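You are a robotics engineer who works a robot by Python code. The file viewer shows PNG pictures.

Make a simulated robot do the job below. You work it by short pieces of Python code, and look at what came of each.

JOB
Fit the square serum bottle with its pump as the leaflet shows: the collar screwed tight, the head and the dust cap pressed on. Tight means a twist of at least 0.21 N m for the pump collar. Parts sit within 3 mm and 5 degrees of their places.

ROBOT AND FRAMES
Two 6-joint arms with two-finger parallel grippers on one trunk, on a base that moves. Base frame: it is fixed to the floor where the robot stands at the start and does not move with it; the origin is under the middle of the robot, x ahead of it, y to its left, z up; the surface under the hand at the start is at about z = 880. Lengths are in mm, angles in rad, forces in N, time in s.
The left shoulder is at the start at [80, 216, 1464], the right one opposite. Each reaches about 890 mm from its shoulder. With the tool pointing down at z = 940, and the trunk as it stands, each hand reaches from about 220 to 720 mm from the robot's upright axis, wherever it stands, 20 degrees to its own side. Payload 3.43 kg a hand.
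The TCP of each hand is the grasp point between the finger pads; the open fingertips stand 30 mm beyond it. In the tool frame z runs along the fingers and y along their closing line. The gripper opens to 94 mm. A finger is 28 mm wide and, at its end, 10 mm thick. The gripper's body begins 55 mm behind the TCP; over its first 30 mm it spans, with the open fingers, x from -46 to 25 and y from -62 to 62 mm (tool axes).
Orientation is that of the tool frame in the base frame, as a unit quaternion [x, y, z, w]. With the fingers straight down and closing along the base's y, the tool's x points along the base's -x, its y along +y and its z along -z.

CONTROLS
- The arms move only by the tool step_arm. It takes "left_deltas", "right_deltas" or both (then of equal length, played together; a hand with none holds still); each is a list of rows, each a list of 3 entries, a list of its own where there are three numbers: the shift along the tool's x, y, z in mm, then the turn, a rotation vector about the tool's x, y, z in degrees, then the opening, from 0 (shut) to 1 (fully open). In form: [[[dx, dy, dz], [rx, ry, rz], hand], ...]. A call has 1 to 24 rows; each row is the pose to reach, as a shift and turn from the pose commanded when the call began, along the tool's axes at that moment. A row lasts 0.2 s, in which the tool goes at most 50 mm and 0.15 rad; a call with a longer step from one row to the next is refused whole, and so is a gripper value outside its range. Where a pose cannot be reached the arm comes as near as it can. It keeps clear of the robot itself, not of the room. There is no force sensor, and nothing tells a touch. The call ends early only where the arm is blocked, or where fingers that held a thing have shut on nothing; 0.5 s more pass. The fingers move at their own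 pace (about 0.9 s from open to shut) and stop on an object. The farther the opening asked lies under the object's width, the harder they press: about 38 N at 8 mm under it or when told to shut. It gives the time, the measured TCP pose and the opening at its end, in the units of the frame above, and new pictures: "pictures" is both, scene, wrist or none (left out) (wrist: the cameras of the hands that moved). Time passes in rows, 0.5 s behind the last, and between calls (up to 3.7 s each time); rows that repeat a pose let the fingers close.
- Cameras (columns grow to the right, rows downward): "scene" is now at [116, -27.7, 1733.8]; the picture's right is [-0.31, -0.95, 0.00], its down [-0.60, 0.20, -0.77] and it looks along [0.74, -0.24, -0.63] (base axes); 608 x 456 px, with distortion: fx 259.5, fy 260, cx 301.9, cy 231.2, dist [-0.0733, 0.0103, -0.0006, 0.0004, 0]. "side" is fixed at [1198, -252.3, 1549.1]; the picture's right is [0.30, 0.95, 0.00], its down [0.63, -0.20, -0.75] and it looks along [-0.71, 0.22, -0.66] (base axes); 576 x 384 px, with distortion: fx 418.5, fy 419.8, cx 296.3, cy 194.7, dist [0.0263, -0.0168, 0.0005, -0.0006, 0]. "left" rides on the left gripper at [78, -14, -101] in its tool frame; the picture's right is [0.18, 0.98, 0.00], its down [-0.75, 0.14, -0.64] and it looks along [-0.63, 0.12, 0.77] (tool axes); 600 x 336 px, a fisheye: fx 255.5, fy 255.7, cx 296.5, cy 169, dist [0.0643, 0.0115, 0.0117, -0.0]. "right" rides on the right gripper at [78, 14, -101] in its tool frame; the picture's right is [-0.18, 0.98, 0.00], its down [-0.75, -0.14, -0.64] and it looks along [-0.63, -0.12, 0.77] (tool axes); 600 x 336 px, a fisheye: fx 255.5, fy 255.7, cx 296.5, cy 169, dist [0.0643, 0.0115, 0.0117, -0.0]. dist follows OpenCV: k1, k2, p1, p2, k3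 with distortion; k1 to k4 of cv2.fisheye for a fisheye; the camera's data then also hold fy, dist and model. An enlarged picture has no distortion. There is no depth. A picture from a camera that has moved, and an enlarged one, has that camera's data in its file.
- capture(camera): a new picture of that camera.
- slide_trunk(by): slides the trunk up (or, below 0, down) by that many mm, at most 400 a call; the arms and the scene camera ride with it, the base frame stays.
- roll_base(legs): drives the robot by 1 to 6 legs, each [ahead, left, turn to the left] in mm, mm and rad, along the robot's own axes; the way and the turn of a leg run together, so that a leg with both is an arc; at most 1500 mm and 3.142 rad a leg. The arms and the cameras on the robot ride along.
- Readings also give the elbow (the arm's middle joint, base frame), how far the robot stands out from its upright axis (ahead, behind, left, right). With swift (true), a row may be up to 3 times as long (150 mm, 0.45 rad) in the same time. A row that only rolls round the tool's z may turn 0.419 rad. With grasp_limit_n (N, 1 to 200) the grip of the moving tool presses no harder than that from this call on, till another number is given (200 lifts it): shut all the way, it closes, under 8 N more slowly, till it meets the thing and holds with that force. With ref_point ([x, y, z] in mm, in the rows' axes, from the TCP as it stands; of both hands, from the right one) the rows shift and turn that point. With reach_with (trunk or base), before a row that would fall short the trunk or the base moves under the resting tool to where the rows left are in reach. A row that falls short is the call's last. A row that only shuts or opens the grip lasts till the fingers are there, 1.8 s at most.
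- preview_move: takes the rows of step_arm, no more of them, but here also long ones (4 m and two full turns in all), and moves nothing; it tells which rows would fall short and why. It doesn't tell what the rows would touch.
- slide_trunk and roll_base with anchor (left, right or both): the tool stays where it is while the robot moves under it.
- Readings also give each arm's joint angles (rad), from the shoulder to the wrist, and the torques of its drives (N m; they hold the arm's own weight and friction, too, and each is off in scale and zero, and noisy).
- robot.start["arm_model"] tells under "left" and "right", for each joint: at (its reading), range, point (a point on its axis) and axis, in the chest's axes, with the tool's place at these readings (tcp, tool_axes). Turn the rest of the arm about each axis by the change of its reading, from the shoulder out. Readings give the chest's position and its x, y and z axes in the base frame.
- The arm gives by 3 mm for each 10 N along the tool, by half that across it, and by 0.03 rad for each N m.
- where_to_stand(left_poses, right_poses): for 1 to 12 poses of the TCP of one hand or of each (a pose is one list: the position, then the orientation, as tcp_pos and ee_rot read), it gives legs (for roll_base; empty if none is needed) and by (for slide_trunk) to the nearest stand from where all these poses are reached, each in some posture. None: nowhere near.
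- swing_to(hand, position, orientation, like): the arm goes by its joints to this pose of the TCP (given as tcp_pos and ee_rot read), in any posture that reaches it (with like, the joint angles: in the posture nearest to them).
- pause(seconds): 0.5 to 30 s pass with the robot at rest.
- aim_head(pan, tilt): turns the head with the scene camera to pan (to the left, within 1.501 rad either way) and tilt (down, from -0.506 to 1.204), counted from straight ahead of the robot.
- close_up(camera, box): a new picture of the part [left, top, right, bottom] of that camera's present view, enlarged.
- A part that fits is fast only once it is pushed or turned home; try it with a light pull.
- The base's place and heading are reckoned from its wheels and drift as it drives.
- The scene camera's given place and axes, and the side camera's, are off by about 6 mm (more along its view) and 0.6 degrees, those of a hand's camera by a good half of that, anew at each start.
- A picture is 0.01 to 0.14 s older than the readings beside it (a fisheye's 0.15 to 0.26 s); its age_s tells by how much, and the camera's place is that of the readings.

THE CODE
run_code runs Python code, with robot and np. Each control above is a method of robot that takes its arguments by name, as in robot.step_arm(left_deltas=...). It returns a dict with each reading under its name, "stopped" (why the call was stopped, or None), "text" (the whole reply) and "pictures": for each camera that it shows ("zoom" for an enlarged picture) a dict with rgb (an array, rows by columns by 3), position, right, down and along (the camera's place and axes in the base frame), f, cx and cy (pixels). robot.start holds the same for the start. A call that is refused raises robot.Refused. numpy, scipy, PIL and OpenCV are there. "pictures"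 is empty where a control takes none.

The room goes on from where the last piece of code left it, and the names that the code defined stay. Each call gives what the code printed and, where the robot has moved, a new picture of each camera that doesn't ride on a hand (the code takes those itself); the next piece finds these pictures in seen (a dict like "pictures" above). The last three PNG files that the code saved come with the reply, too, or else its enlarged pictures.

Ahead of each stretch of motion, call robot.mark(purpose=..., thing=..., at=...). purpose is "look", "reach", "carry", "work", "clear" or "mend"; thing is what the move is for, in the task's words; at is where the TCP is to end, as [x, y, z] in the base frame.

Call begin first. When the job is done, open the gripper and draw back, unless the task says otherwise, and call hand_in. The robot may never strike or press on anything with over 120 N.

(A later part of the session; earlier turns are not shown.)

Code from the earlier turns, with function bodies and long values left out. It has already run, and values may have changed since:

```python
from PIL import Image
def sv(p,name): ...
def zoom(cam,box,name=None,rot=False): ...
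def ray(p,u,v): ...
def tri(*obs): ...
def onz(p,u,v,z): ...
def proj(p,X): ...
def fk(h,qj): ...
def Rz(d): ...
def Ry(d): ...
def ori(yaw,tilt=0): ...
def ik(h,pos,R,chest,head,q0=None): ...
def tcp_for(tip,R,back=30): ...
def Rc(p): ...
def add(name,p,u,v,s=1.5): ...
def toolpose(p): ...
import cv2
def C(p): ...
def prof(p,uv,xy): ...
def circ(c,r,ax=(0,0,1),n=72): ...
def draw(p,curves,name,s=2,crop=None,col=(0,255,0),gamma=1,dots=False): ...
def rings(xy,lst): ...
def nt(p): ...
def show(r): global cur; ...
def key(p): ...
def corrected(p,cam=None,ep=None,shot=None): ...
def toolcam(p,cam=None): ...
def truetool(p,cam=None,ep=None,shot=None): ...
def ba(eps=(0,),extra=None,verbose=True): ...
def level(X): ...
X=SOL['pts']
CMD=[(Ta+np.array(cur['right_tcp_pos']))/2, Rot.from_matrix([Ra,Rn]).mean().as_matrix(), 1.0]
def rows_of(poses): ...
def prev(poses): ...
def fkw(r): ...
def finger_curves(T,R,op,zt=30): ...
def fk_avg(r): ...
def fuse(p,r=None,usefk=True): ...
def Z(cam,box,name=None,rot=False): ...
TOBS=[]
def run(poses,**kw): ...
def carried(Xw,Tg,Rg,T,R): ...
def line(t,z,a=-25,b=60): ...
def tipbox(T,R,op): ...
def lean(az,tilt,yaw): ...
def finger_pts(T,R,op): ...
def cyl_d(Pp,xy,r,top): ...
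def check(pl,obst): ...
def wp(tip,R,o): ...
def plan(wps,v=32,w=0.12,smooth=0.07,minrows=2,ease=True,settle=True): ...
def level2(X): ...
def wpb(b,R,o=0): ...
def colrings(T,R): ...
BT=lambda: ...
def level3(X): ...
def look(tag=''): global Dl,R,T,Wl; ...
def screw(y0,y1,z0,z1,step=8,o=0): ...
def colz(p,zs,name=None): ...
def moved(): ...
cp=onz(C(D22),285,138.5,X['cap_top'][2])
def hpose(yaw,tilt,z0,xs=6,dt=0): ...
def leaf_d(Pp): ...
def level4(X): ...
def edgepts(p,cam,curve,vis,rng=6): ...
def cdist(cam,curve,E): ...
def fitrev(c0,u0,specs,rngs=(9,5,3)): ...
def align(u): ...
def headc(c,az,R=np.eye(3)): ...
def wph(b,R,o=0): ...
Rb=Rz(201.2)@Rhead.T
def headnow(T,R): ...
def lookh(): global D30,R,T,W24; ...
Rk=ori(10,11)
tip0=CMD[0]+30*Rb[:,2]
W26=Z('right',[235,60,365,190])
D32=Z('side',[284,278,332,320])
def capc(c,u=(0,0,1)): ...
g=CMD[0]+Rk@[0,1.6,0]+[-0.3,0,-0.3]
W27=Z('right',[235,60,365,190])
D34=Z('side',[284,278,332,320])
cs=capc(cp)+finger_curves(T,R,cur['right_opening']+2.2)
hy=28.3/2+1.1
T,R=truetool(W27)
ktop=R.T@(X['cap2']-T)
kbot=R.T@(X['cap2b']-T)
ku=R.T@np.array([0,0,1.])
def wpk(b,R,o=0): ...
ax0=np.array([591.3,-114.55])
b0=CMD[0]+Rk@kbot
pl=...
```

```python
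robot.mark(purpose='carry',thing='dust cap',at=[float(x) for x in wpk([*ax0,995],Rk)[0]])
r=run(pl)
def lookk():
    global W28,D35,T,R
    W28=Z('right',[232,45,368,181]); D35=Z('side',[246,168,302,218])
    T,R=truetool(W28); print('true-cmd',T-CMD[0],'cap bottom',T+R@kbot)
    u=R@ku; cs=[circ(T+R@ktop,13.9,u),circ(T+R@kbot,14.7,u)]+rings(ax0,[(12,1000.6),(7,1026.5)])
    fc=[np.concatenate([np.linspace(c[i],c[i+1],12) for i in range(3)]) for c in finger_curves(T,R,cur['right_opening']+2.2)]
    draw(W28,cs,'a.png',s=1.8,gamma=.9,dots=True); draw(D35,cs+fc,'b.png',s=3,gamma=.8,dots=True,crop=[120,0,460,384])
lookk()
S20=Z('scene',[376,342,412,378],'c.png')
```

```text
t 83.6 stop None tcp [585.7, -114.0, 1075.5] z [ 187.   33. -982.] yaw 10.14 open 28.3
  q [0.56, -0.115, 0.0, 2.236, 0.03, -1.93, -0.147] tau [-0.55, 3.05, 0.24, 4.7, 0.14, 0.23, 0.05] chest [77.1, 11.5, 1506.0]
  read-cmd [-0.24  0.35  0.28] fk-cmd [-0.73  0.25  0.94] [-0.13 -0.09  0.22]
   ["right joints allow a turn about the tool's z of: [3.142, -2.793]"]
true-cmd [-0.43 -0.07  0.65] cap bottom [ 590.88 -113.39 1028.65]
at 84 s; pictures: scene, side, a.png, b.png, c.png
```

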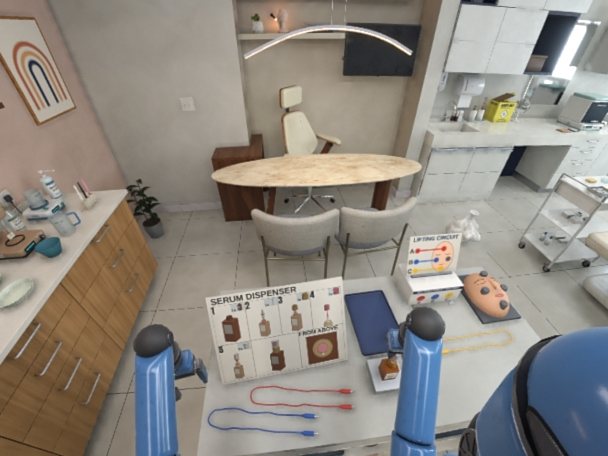

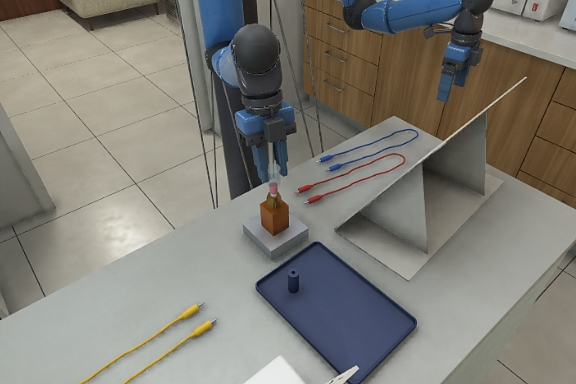

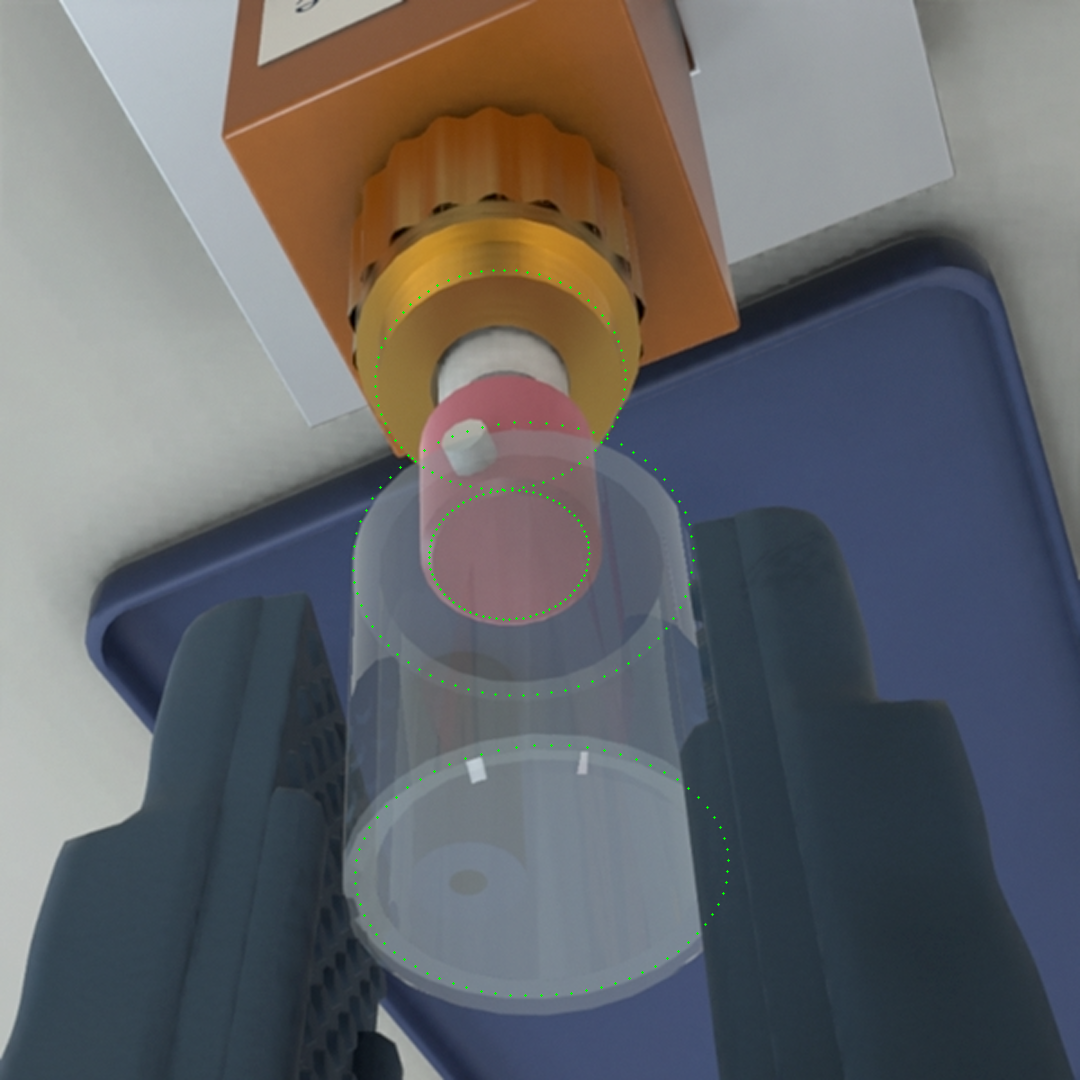

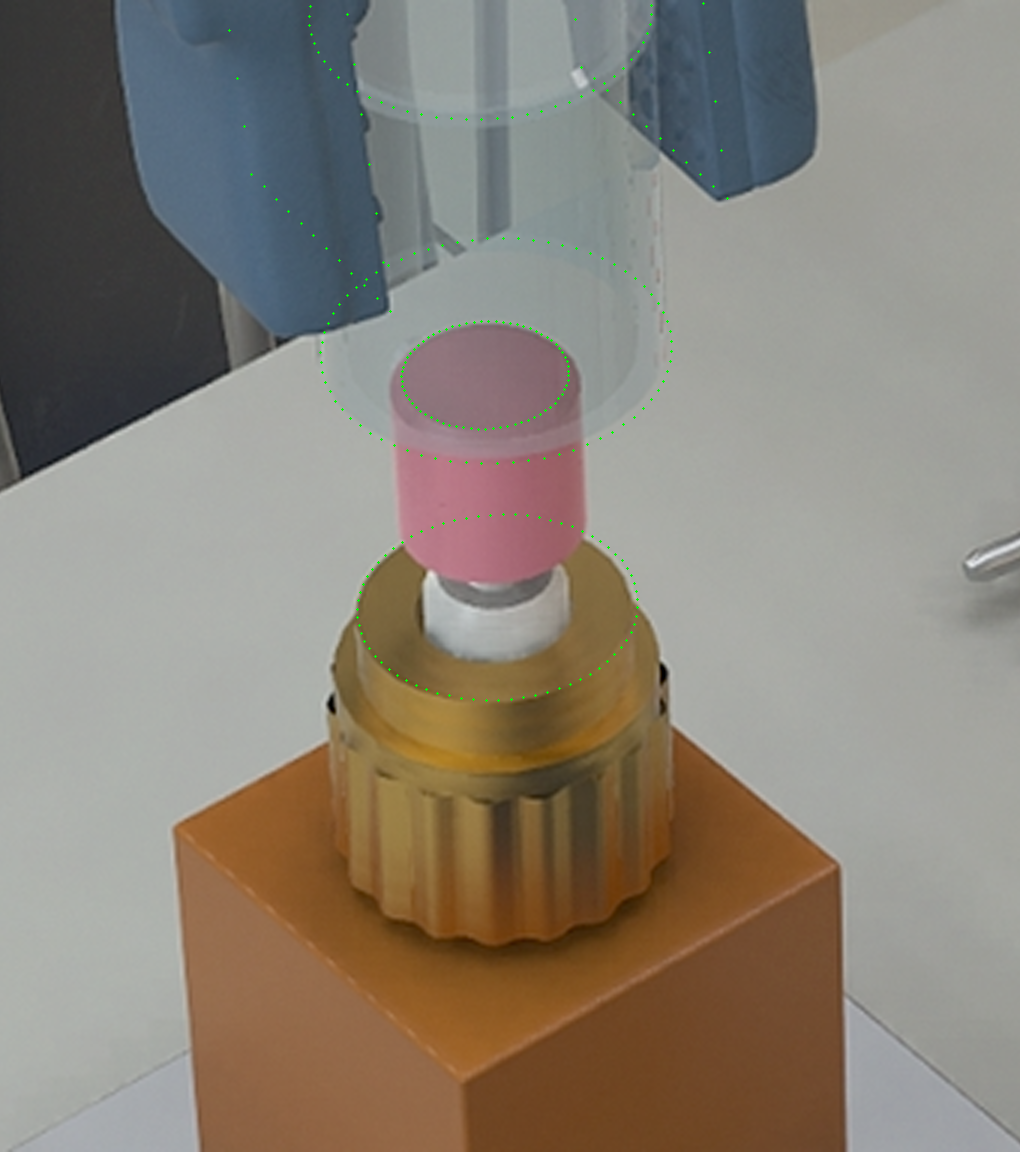

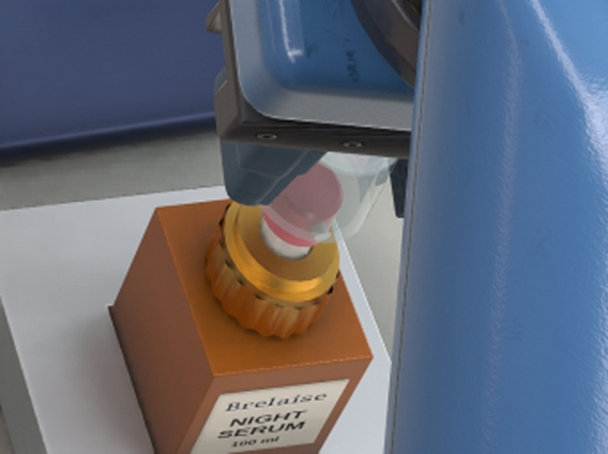

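```python
c0=CMD[0].copy()
r=run([(c0+d,Rk,0) for d in ([0,-1.2,-2.5],[0,-1.2,-9],[0,-1.2,-17],[0.3,-1.1,-24],[0.4,-1.1,-26.3],[0.4,-1.1,-26.5],[0.4,-1.1,-26.5])],grasp_limit_n=200)
lookk()
```

```text
t 85.1 stop None tcp [585.9, -114.4, 1048.1] z [ 185.   32. -982.] yaw 10.14 open 27.9
  q [0.562, -0.147, 0.0, 2.171, 0.03, -1.836, -0.152] tau [-0.76, 2.67, 0.09, 4.43, 0.09, 0.23, 0.06] chest [76.7, 11.5, 1506.0]
  read-cmd [-0.44  1.05 -0.62] fk-cmd [-1.69  0.88 -1.08] [-0.11  0.08  0.25]
   ["right joints allow a turn about the tool's z of: [3.142, -2.793]"]
true-cmd [-1.    0.9  -0.77] cap bottom [ 590.64 -113.54 1000.72]
at 85 s; pictures: scene, side, a.png, b.png
```

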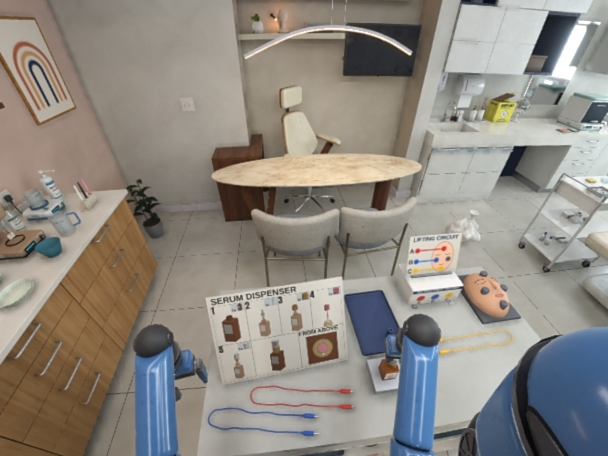

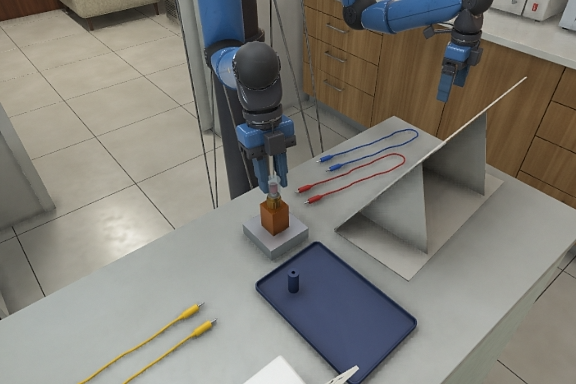

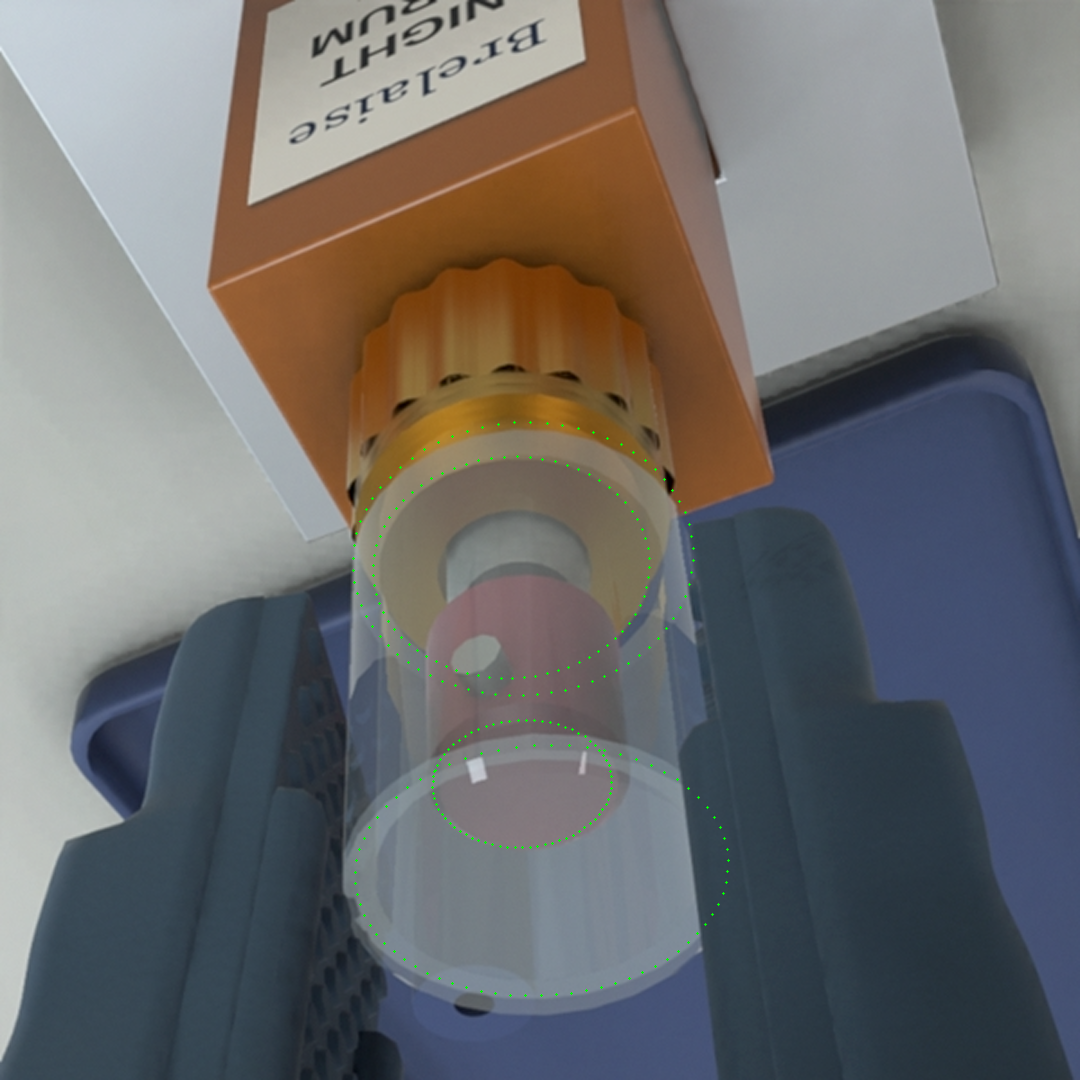

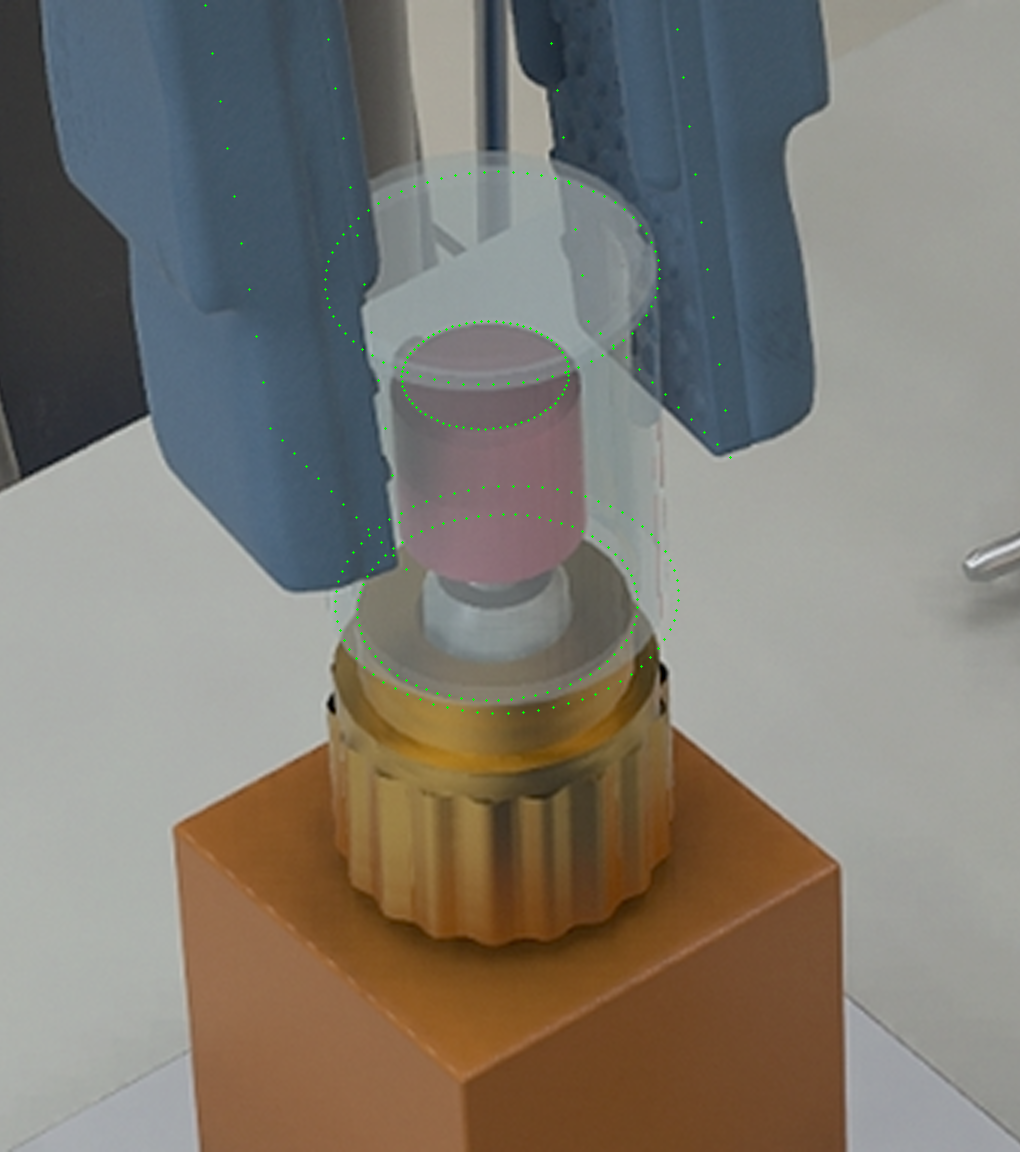

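```python
robot.mark(purpose='work',thing='dust cap',at=[float(x) for x in wpk([*ax0,994.5],Rk)[0]])
c0=CMD[0]+[0.9,-0.1,0]
r=run([(c0+[0,0,-d],Rk,0) for d in (0.3,2.5,5.5,9,12.5,15,15)])
lookk()
```

```text
t 86.7 stop None tcp [585.2, -115.0, 1040.4] z [ 193.   31. -981.] yaw 10.24 open 27.9
  q [0.565, -0.15, 0.0, 2.147, 0.03, -1.805, -0.155] tau [-0.32, -1.67, 0.32, 0.64, 0.29, -0.02, -0.06] chest [74.5, 11.8, 1508.3]
  read-cmd [-2.04  0.55  6.68] fk-cmd [-0.15  0.1   5.98] [-0.12 -0.15  0.19]
   ["right joints allow a turn about the tool's z of: [3.142, -2.793]"]
true-cmd [-0.64  0.1   6.19] cap bottom [ 592.16 -114.46  992.71]
at 87 s; pictures: scene, side, a.png, b.png
```

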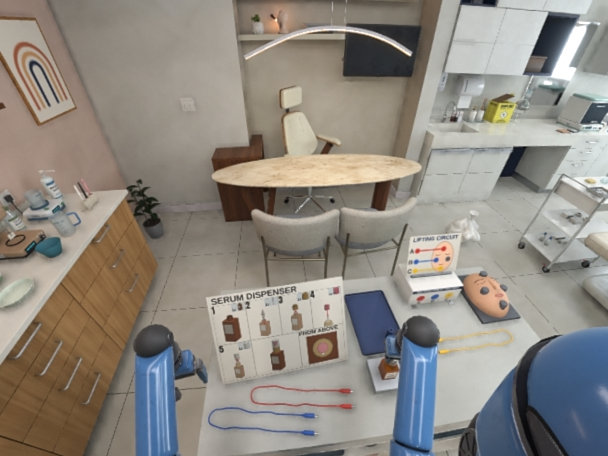

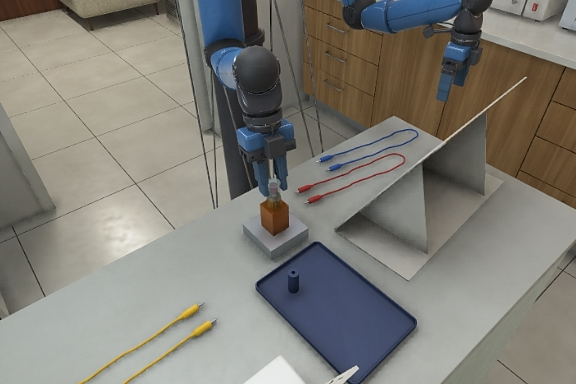

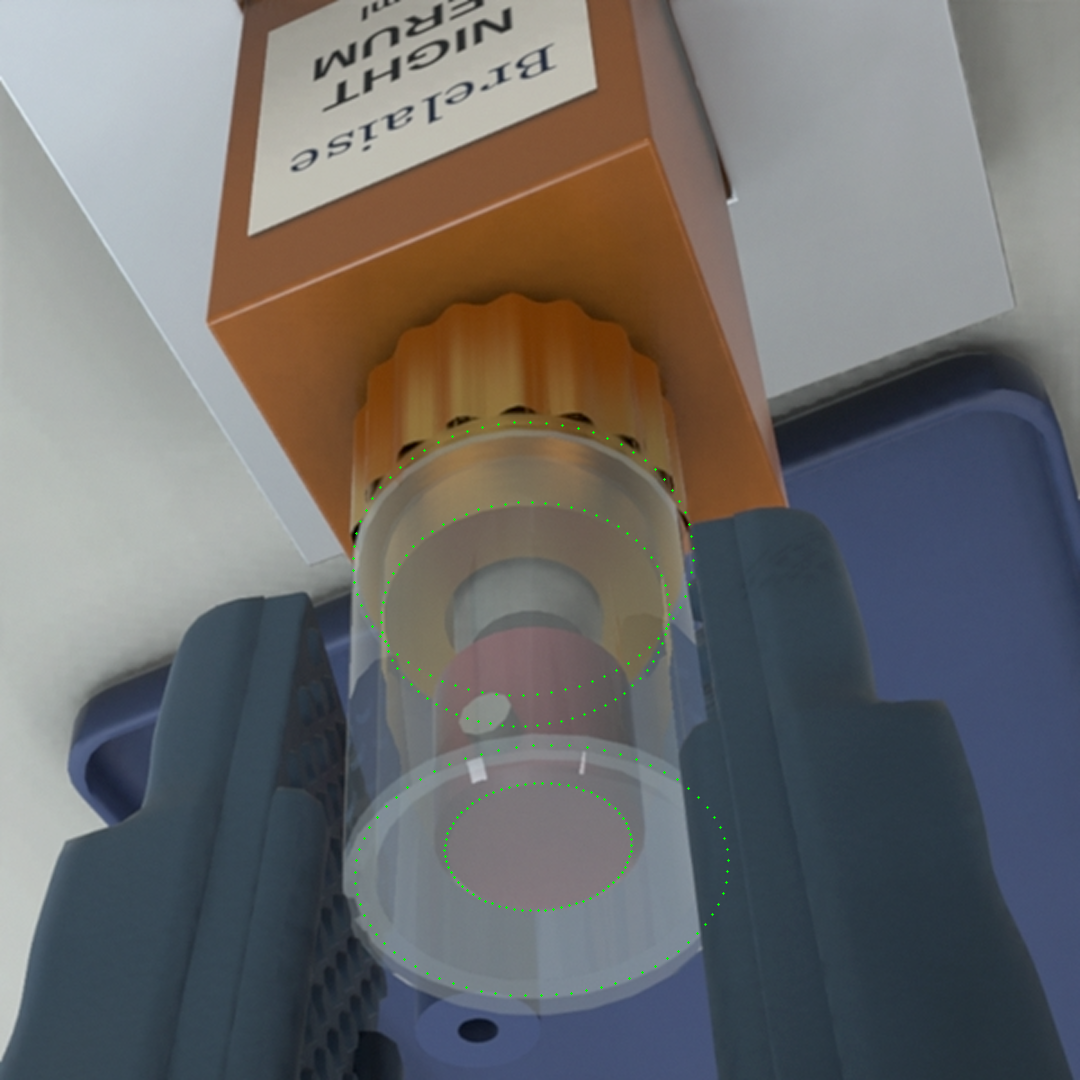

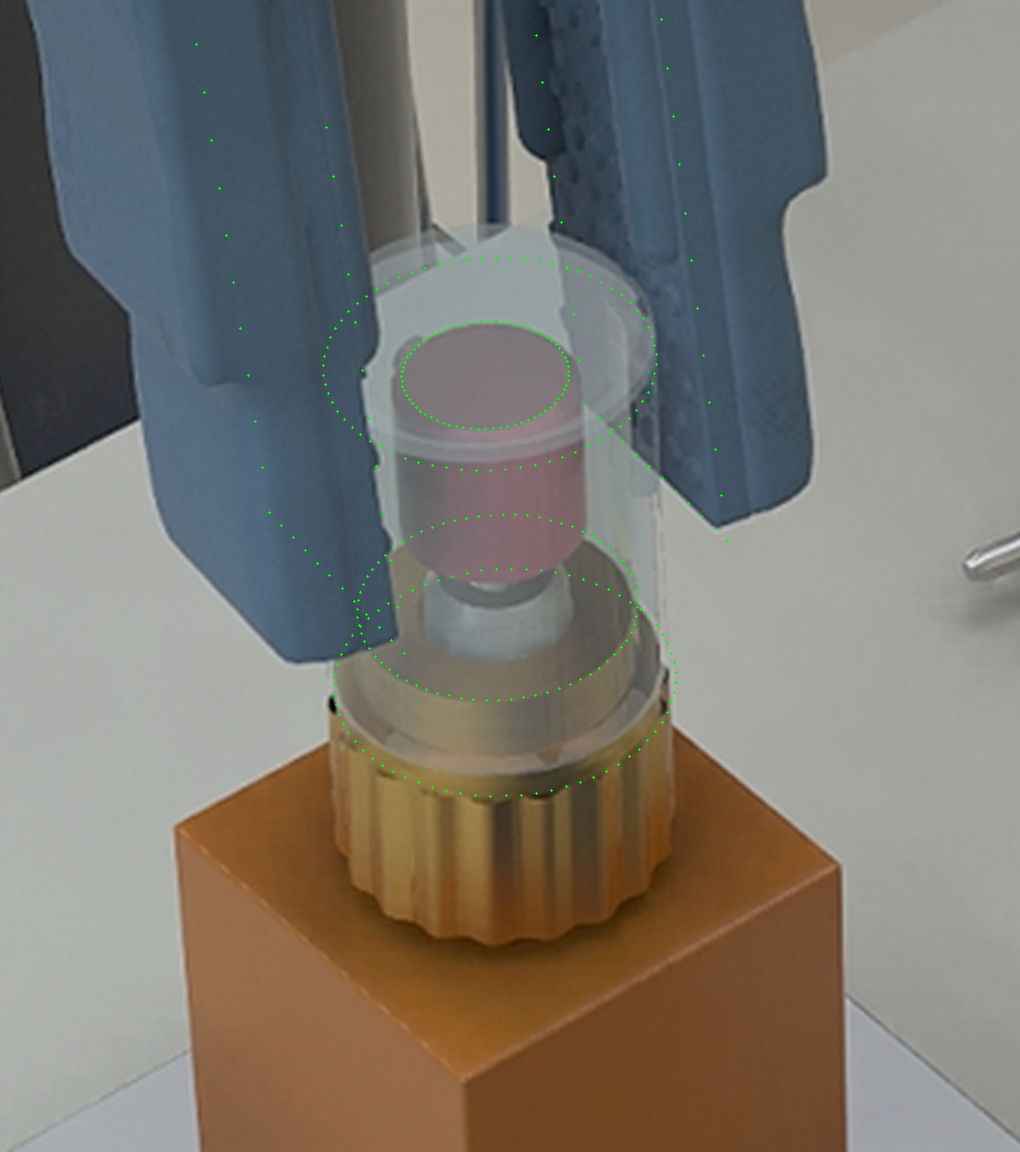

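```python
Wp1=W28; Dp1=D35
r=run([(c0+[-0.2,-0.3,-d],Rk,0) for d in (10,6,3.8,3.8)])
lookk()
Image.fromarray(np.hstack([Wp1['rgb'],W28['rgb']])).save('a.png')
Image.fromarray(cv2.resize(np.hstack([Dp1['rgb'][:,140:440],D35['rgb'][:,140:440]]),None,fx=2,fy=2,interpolation=cv2.INTER_CUBIC)).save('b.png')
```

```text
t 87.7 stop None tcp [587.1, -115.3, 1044.0] z [ 187.   35. -982.] yaw 10.27 open 27.9
  q [0.569, -0.145, 0.0, 2.159, 0.033, -1.826, -0.157] tau [-1.06, 3.59, 0.81, 5.41, 0.05, 0.37, -0.04] chest [76.6, 11.0, 1506.8]
  read-cmd [ 0.06  0.55 -0.92] fk-cmd [-0.61 -0.35 -0.28] [-0.    0.07  0.18]
   ["right joints allow a turn about the tool's z of: [3.142, -2.793]"]
true-cmd [-0.24  0.29 -0.33] cap bottom [ 592.09 -114.43  997.36]
at 88 s; pictures: scene, side, a.png, b.png
```

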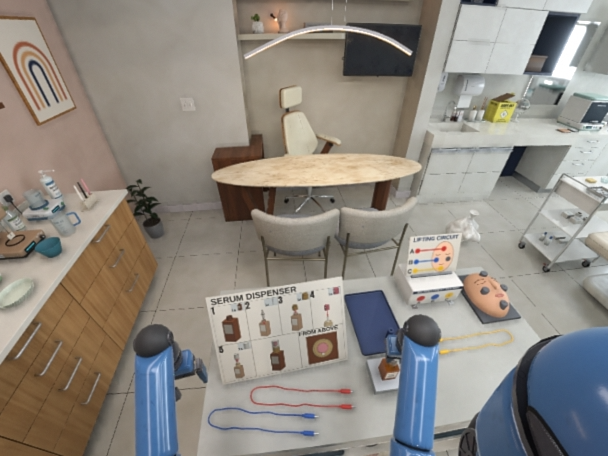

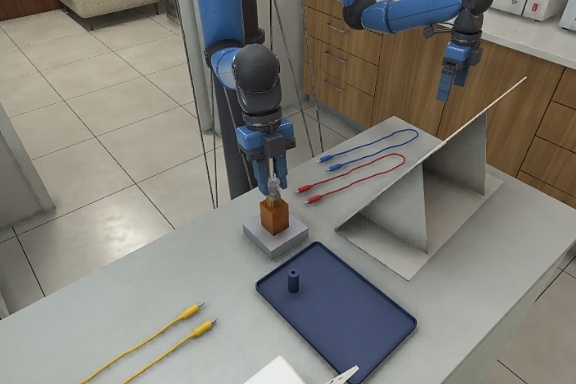

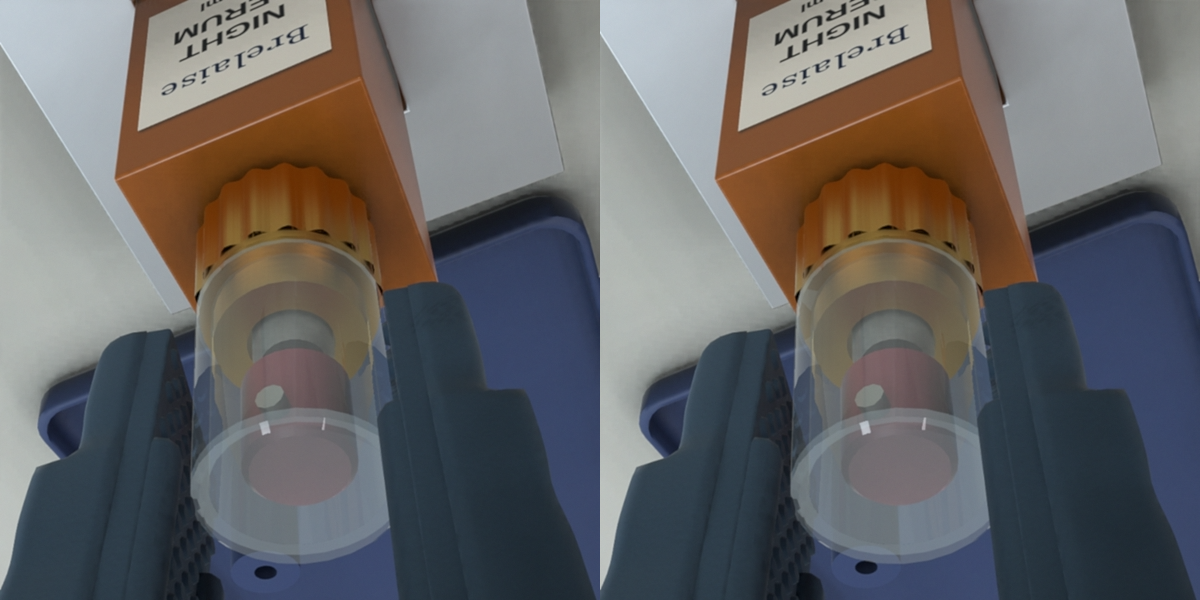

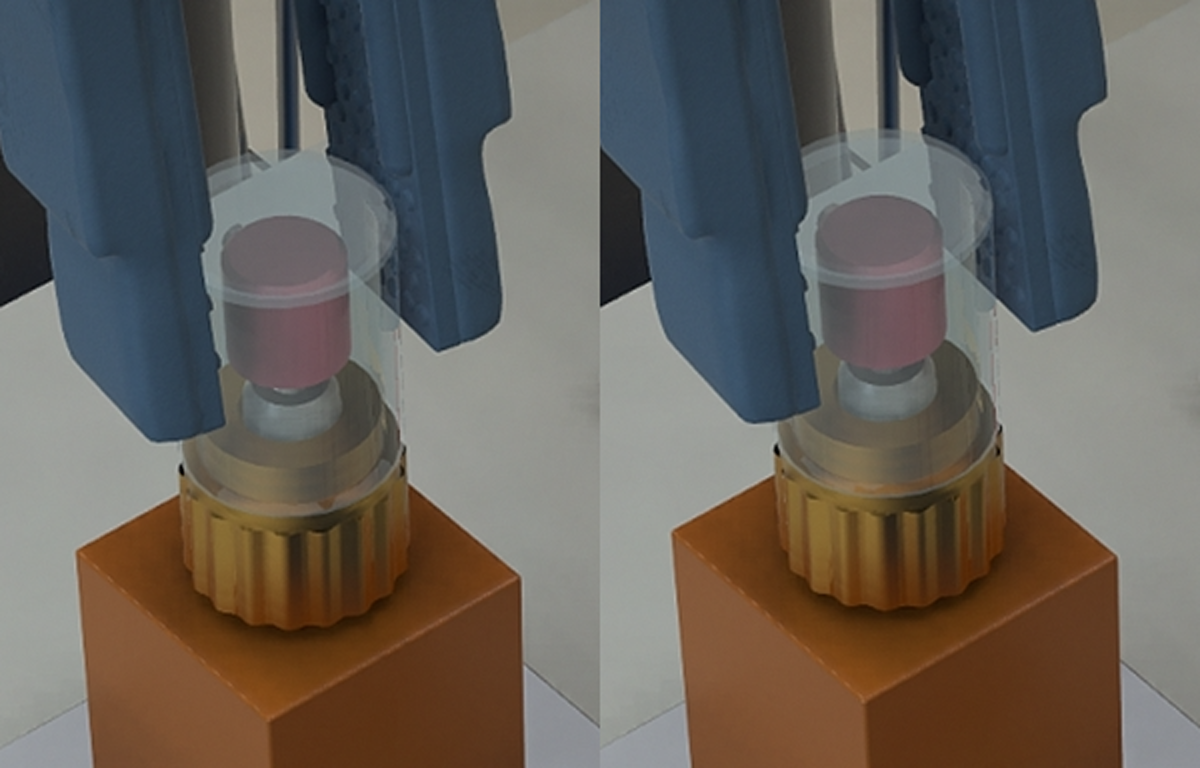

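```python
pd=c0+[-0.2,-0.1,-8]
r=run([(c0+[-0.2,-0.2,-6.5],Rk,0),(pd,Rk,0)])
tip0=pd+30*Rk[:,2]
end=wp([545,-230,1080],ori(0,20),0.7)
robot.mark(purpose='clear',thing='dust cap',at=[float(x) for x in end[0]])
r=run([(pd,Rk,0.7)])
pl=plan([wp(tip0+[-18,-3,52],ori(10,17),0.7),end],v=26,smooth=.04,settle=False)
check(pl,[(ax0,15,1031)]); prev(pl)
if r['right_opening']>55:
    r=run(pl)
    Z('side',[240,172,312,258],'a.png'); Z('scene',[368,346,414,392],'b.png'); Z('side',[256,176,292,210],'c.png')
```

```text
t 88.6 stop None tcp [587.0, -115.7, 1039.7] z [ 187.   33. -982.] yaw 10.26 open 27.9
  q [0.565, -0.147, 0.0, 2.149, 0.031, -1.815, -0.155] tau [-0.62, 3.23, 0.56, 4.68, 0.08, 0.26, 0.07] chest [76.9, 11.0, 1506.9]
  read-cmd [-0.04 -0.05 -1.02] fk-cmd [-0.35  0.37  0.26] [-0.08  0.13  0.23]
   ["right joints allow a turn about the tool's z of: [3.142, -2.793]"]
t 89.4 stop None tcp [586.8, -115.7, 1039.8] z [ 187.   33. -982.] yaw 10.26 open 65.7
  q [0.565, -0.148, 0.0, 2.15, 0.031, -1.815, -0.155] tau [-0.24, 2.92, 0.73, 5.19, 0.1, 0.26, -0.01] chest [76.9, 11.0, 1506.9]
  read-cmd [-0.24 -0.05 -0.92] fk-cmd [-0.71  0.36  0.28] [-0.08  0.13  0.23]
   ["right joints allow a turn about the tool's z of: [3.142, -2.793]"]
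[ 589.4  -115.2  1020.71] step 10 0.019 o 0.70 [18]
[ 582.03 -116.43 1042.  ] step 23 0.043 o 0.70 [22]
[ 573.47 -123.42 1063.29] step 24 0.046 o 0.70 [37]
[ 566.3  -149.44 1068.  ] step 27 0.044 o 0.70 [40]
[ 559.22 -176.27 1071.99] step 28 0.044 o 0.70 [47]
[ 552.12 -203.13 1075.99] step 28 0.044 o 0.70 [61]
[ 546.94 -222.67 1078.91] step 20 0.032 o 0.70 [77]
[ 545. -230. 1080.] step 8 0.012 o 0.70 [83]
8 rows: right hand would fall short: row 5, 6, 7, 8 (row 5: the arm would meet the robot's body; short by 18.0 mm and 0.035 rad; no clear posture reaches the last pose from here; it does with the base 71.0 mm ahead and 71.0 to the left; it does with the tool turned by [-0.175, 0.192, -0.07] rad about the base axes; with reach_with the robot looks for a place from which the rows are in reach)
t 90.9 stop None tcp [554.0, -163.1, 1096.9] z [ 307.   30. -951.] yaw 6.02 open 65.7
  q [0.761, -0.241, 0.0, 2.407, 0.091, -1.862, -0.25] tau [-1.19, 1.97, 0.16, 4.48, 0.13, 0.32, 0.07] chest [77.0, 10.9, 1506.9]
  read-cmd [ 19.26  66.9  -11.29] fk-cmd [18.91 68.33 -9.36] [-0.19  1.95  6.11]
   ["right hand out of reach, approached as far as the arm can: row 5 (row 5: the arm would meet the robot's body; short by 15.0 mm and 0.017 rad)", "right joints allow a turn about the tool's z of: [3.142, -2.618]"]
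at 91 s; pictures: scene, side, a.png, b.png, c.png
```

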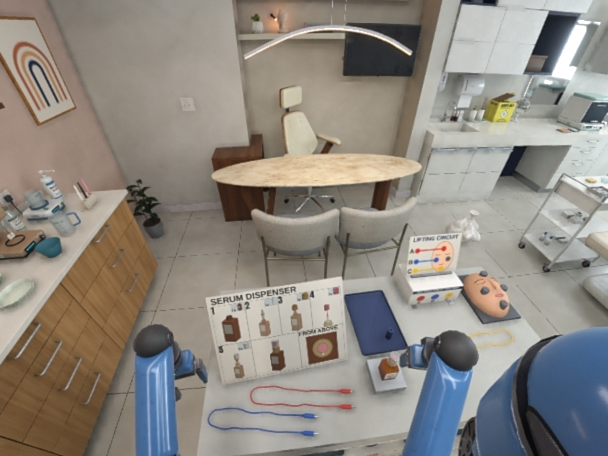

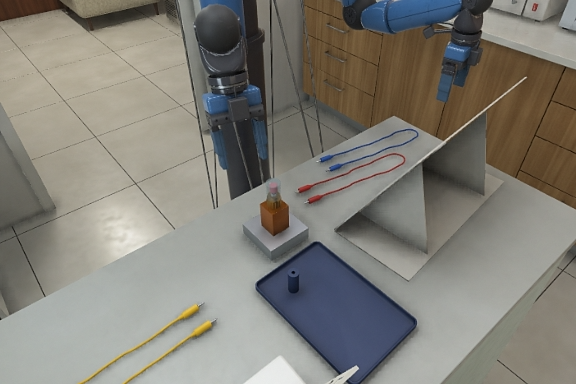

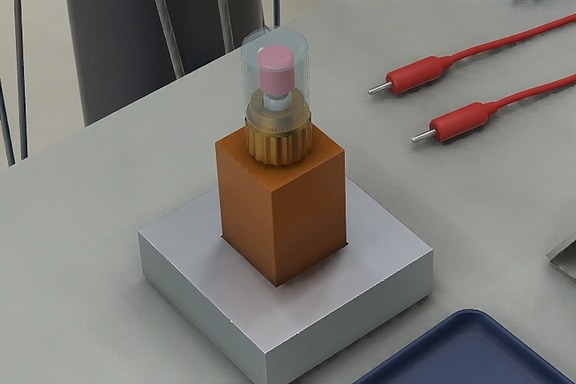

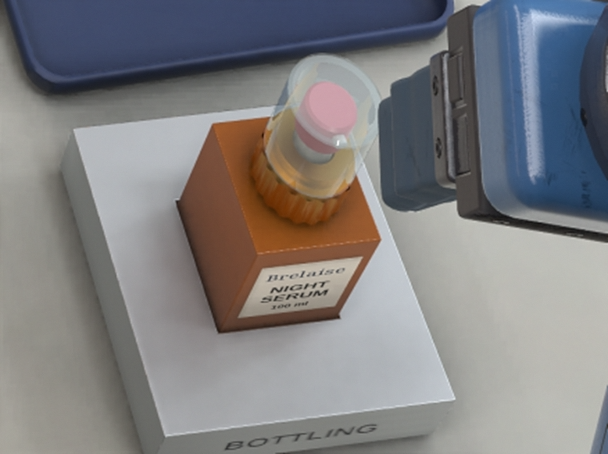

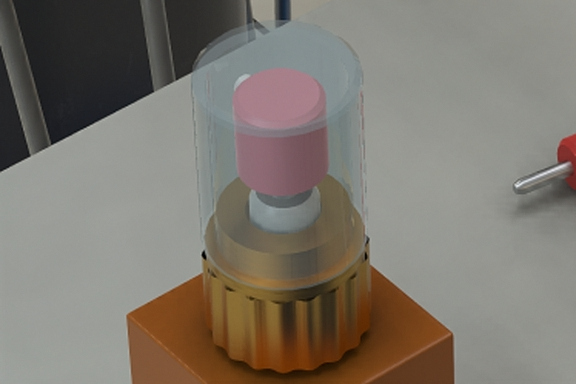

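```python
a,b=fk_avg(cur); CMD[:]=[a,b,0.7]
endp=a+[45,-125,5]
pl=plan([(endp,b,0.7)],v=30,settle=False)
t=robot.preview_move(right_deltas=rows_of(pl))['text']; print(t)
if 'every row is in reach' in t:
    robot.mark(purpose='clear',thing='dust cap',at=[float(x) for x in endp])
    r=run(pl)
Z('side',[250,174,298,214],'a.png'); Sf=Z('scene',[376,348,408,380],'b.png')
Df=Z('side',[250,235,425,384])
print('sleeve shift',onz(C(Df),173.5,96.5,X['sleeve_top'][2])-X['sleeve_top'])
draw(Df,rings(X['sleeve_top'],[(10.5,X['sleeve_top'][2])]),'c.png');
```

```text
every row is in reach
t 92.4 stop None tcp [597.9, -288.4, 1101.3] z [ 307.   32. -951.] yaw 6.03 open 65.7
  q [1.133, 0.009, 0.0, 2.173, 0.202, -1.925, -0.565] tau [-0.63, 4.63, 0.57, 4.96, 0.26, 0.31, -0.15] chest [77.1, 10.7, 1506.9]
  read-cmd [-0.75 -1.73 -2.53] fk-cmd [-1.34 -2.   -1.92] [ 0.04  0.13 -0.09]
   ["right joints allow a turn about the tool's z of: [3.491, -2.443]"]
sleeve shift [-0.21 -3.76  0.  ]
at 92 s; pictures: scene, side, a.png, b.png, c.png
```

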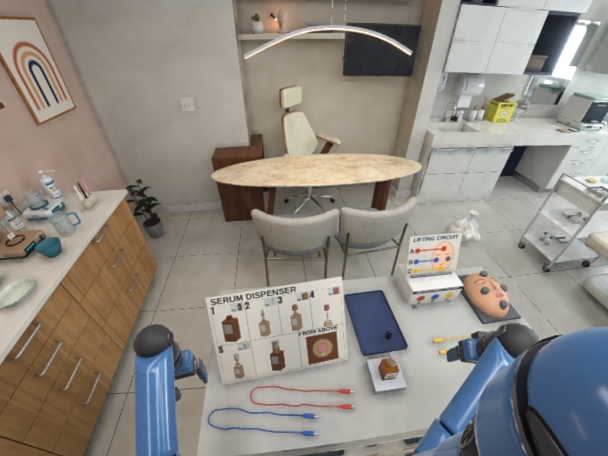

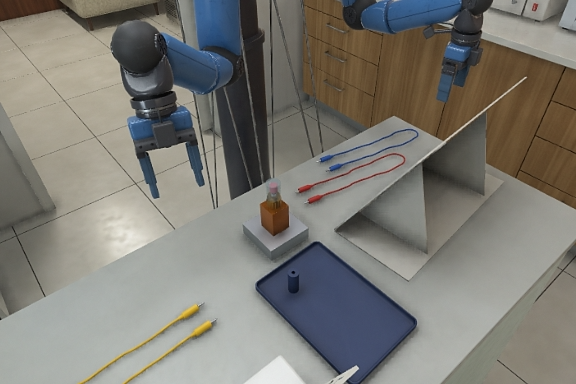

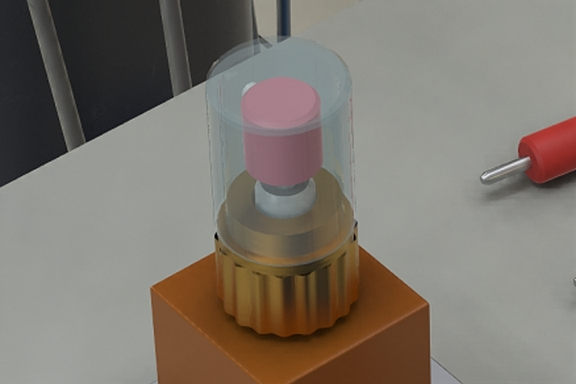

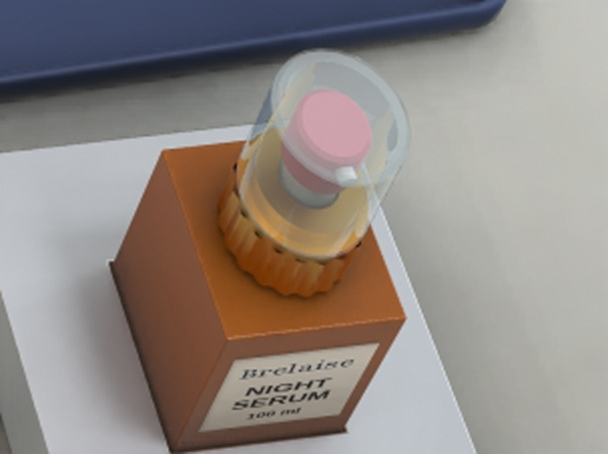

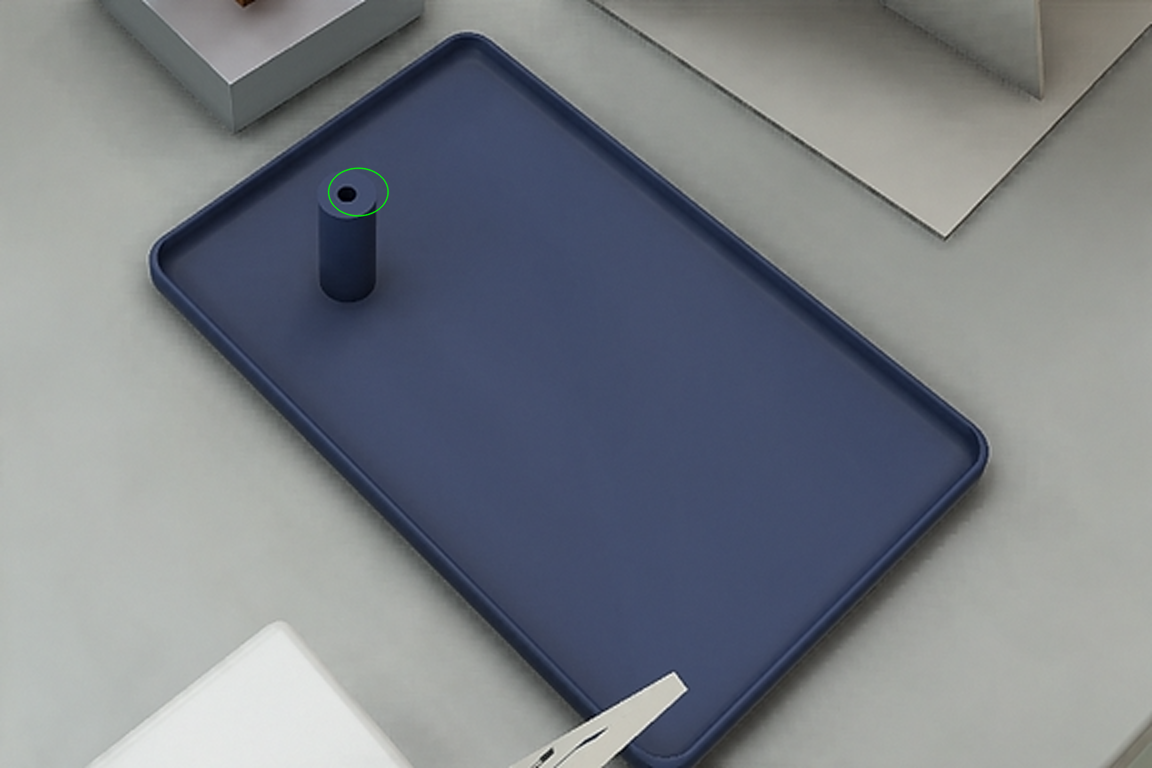

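Request:
hand_in()

```text
Handed in.
```

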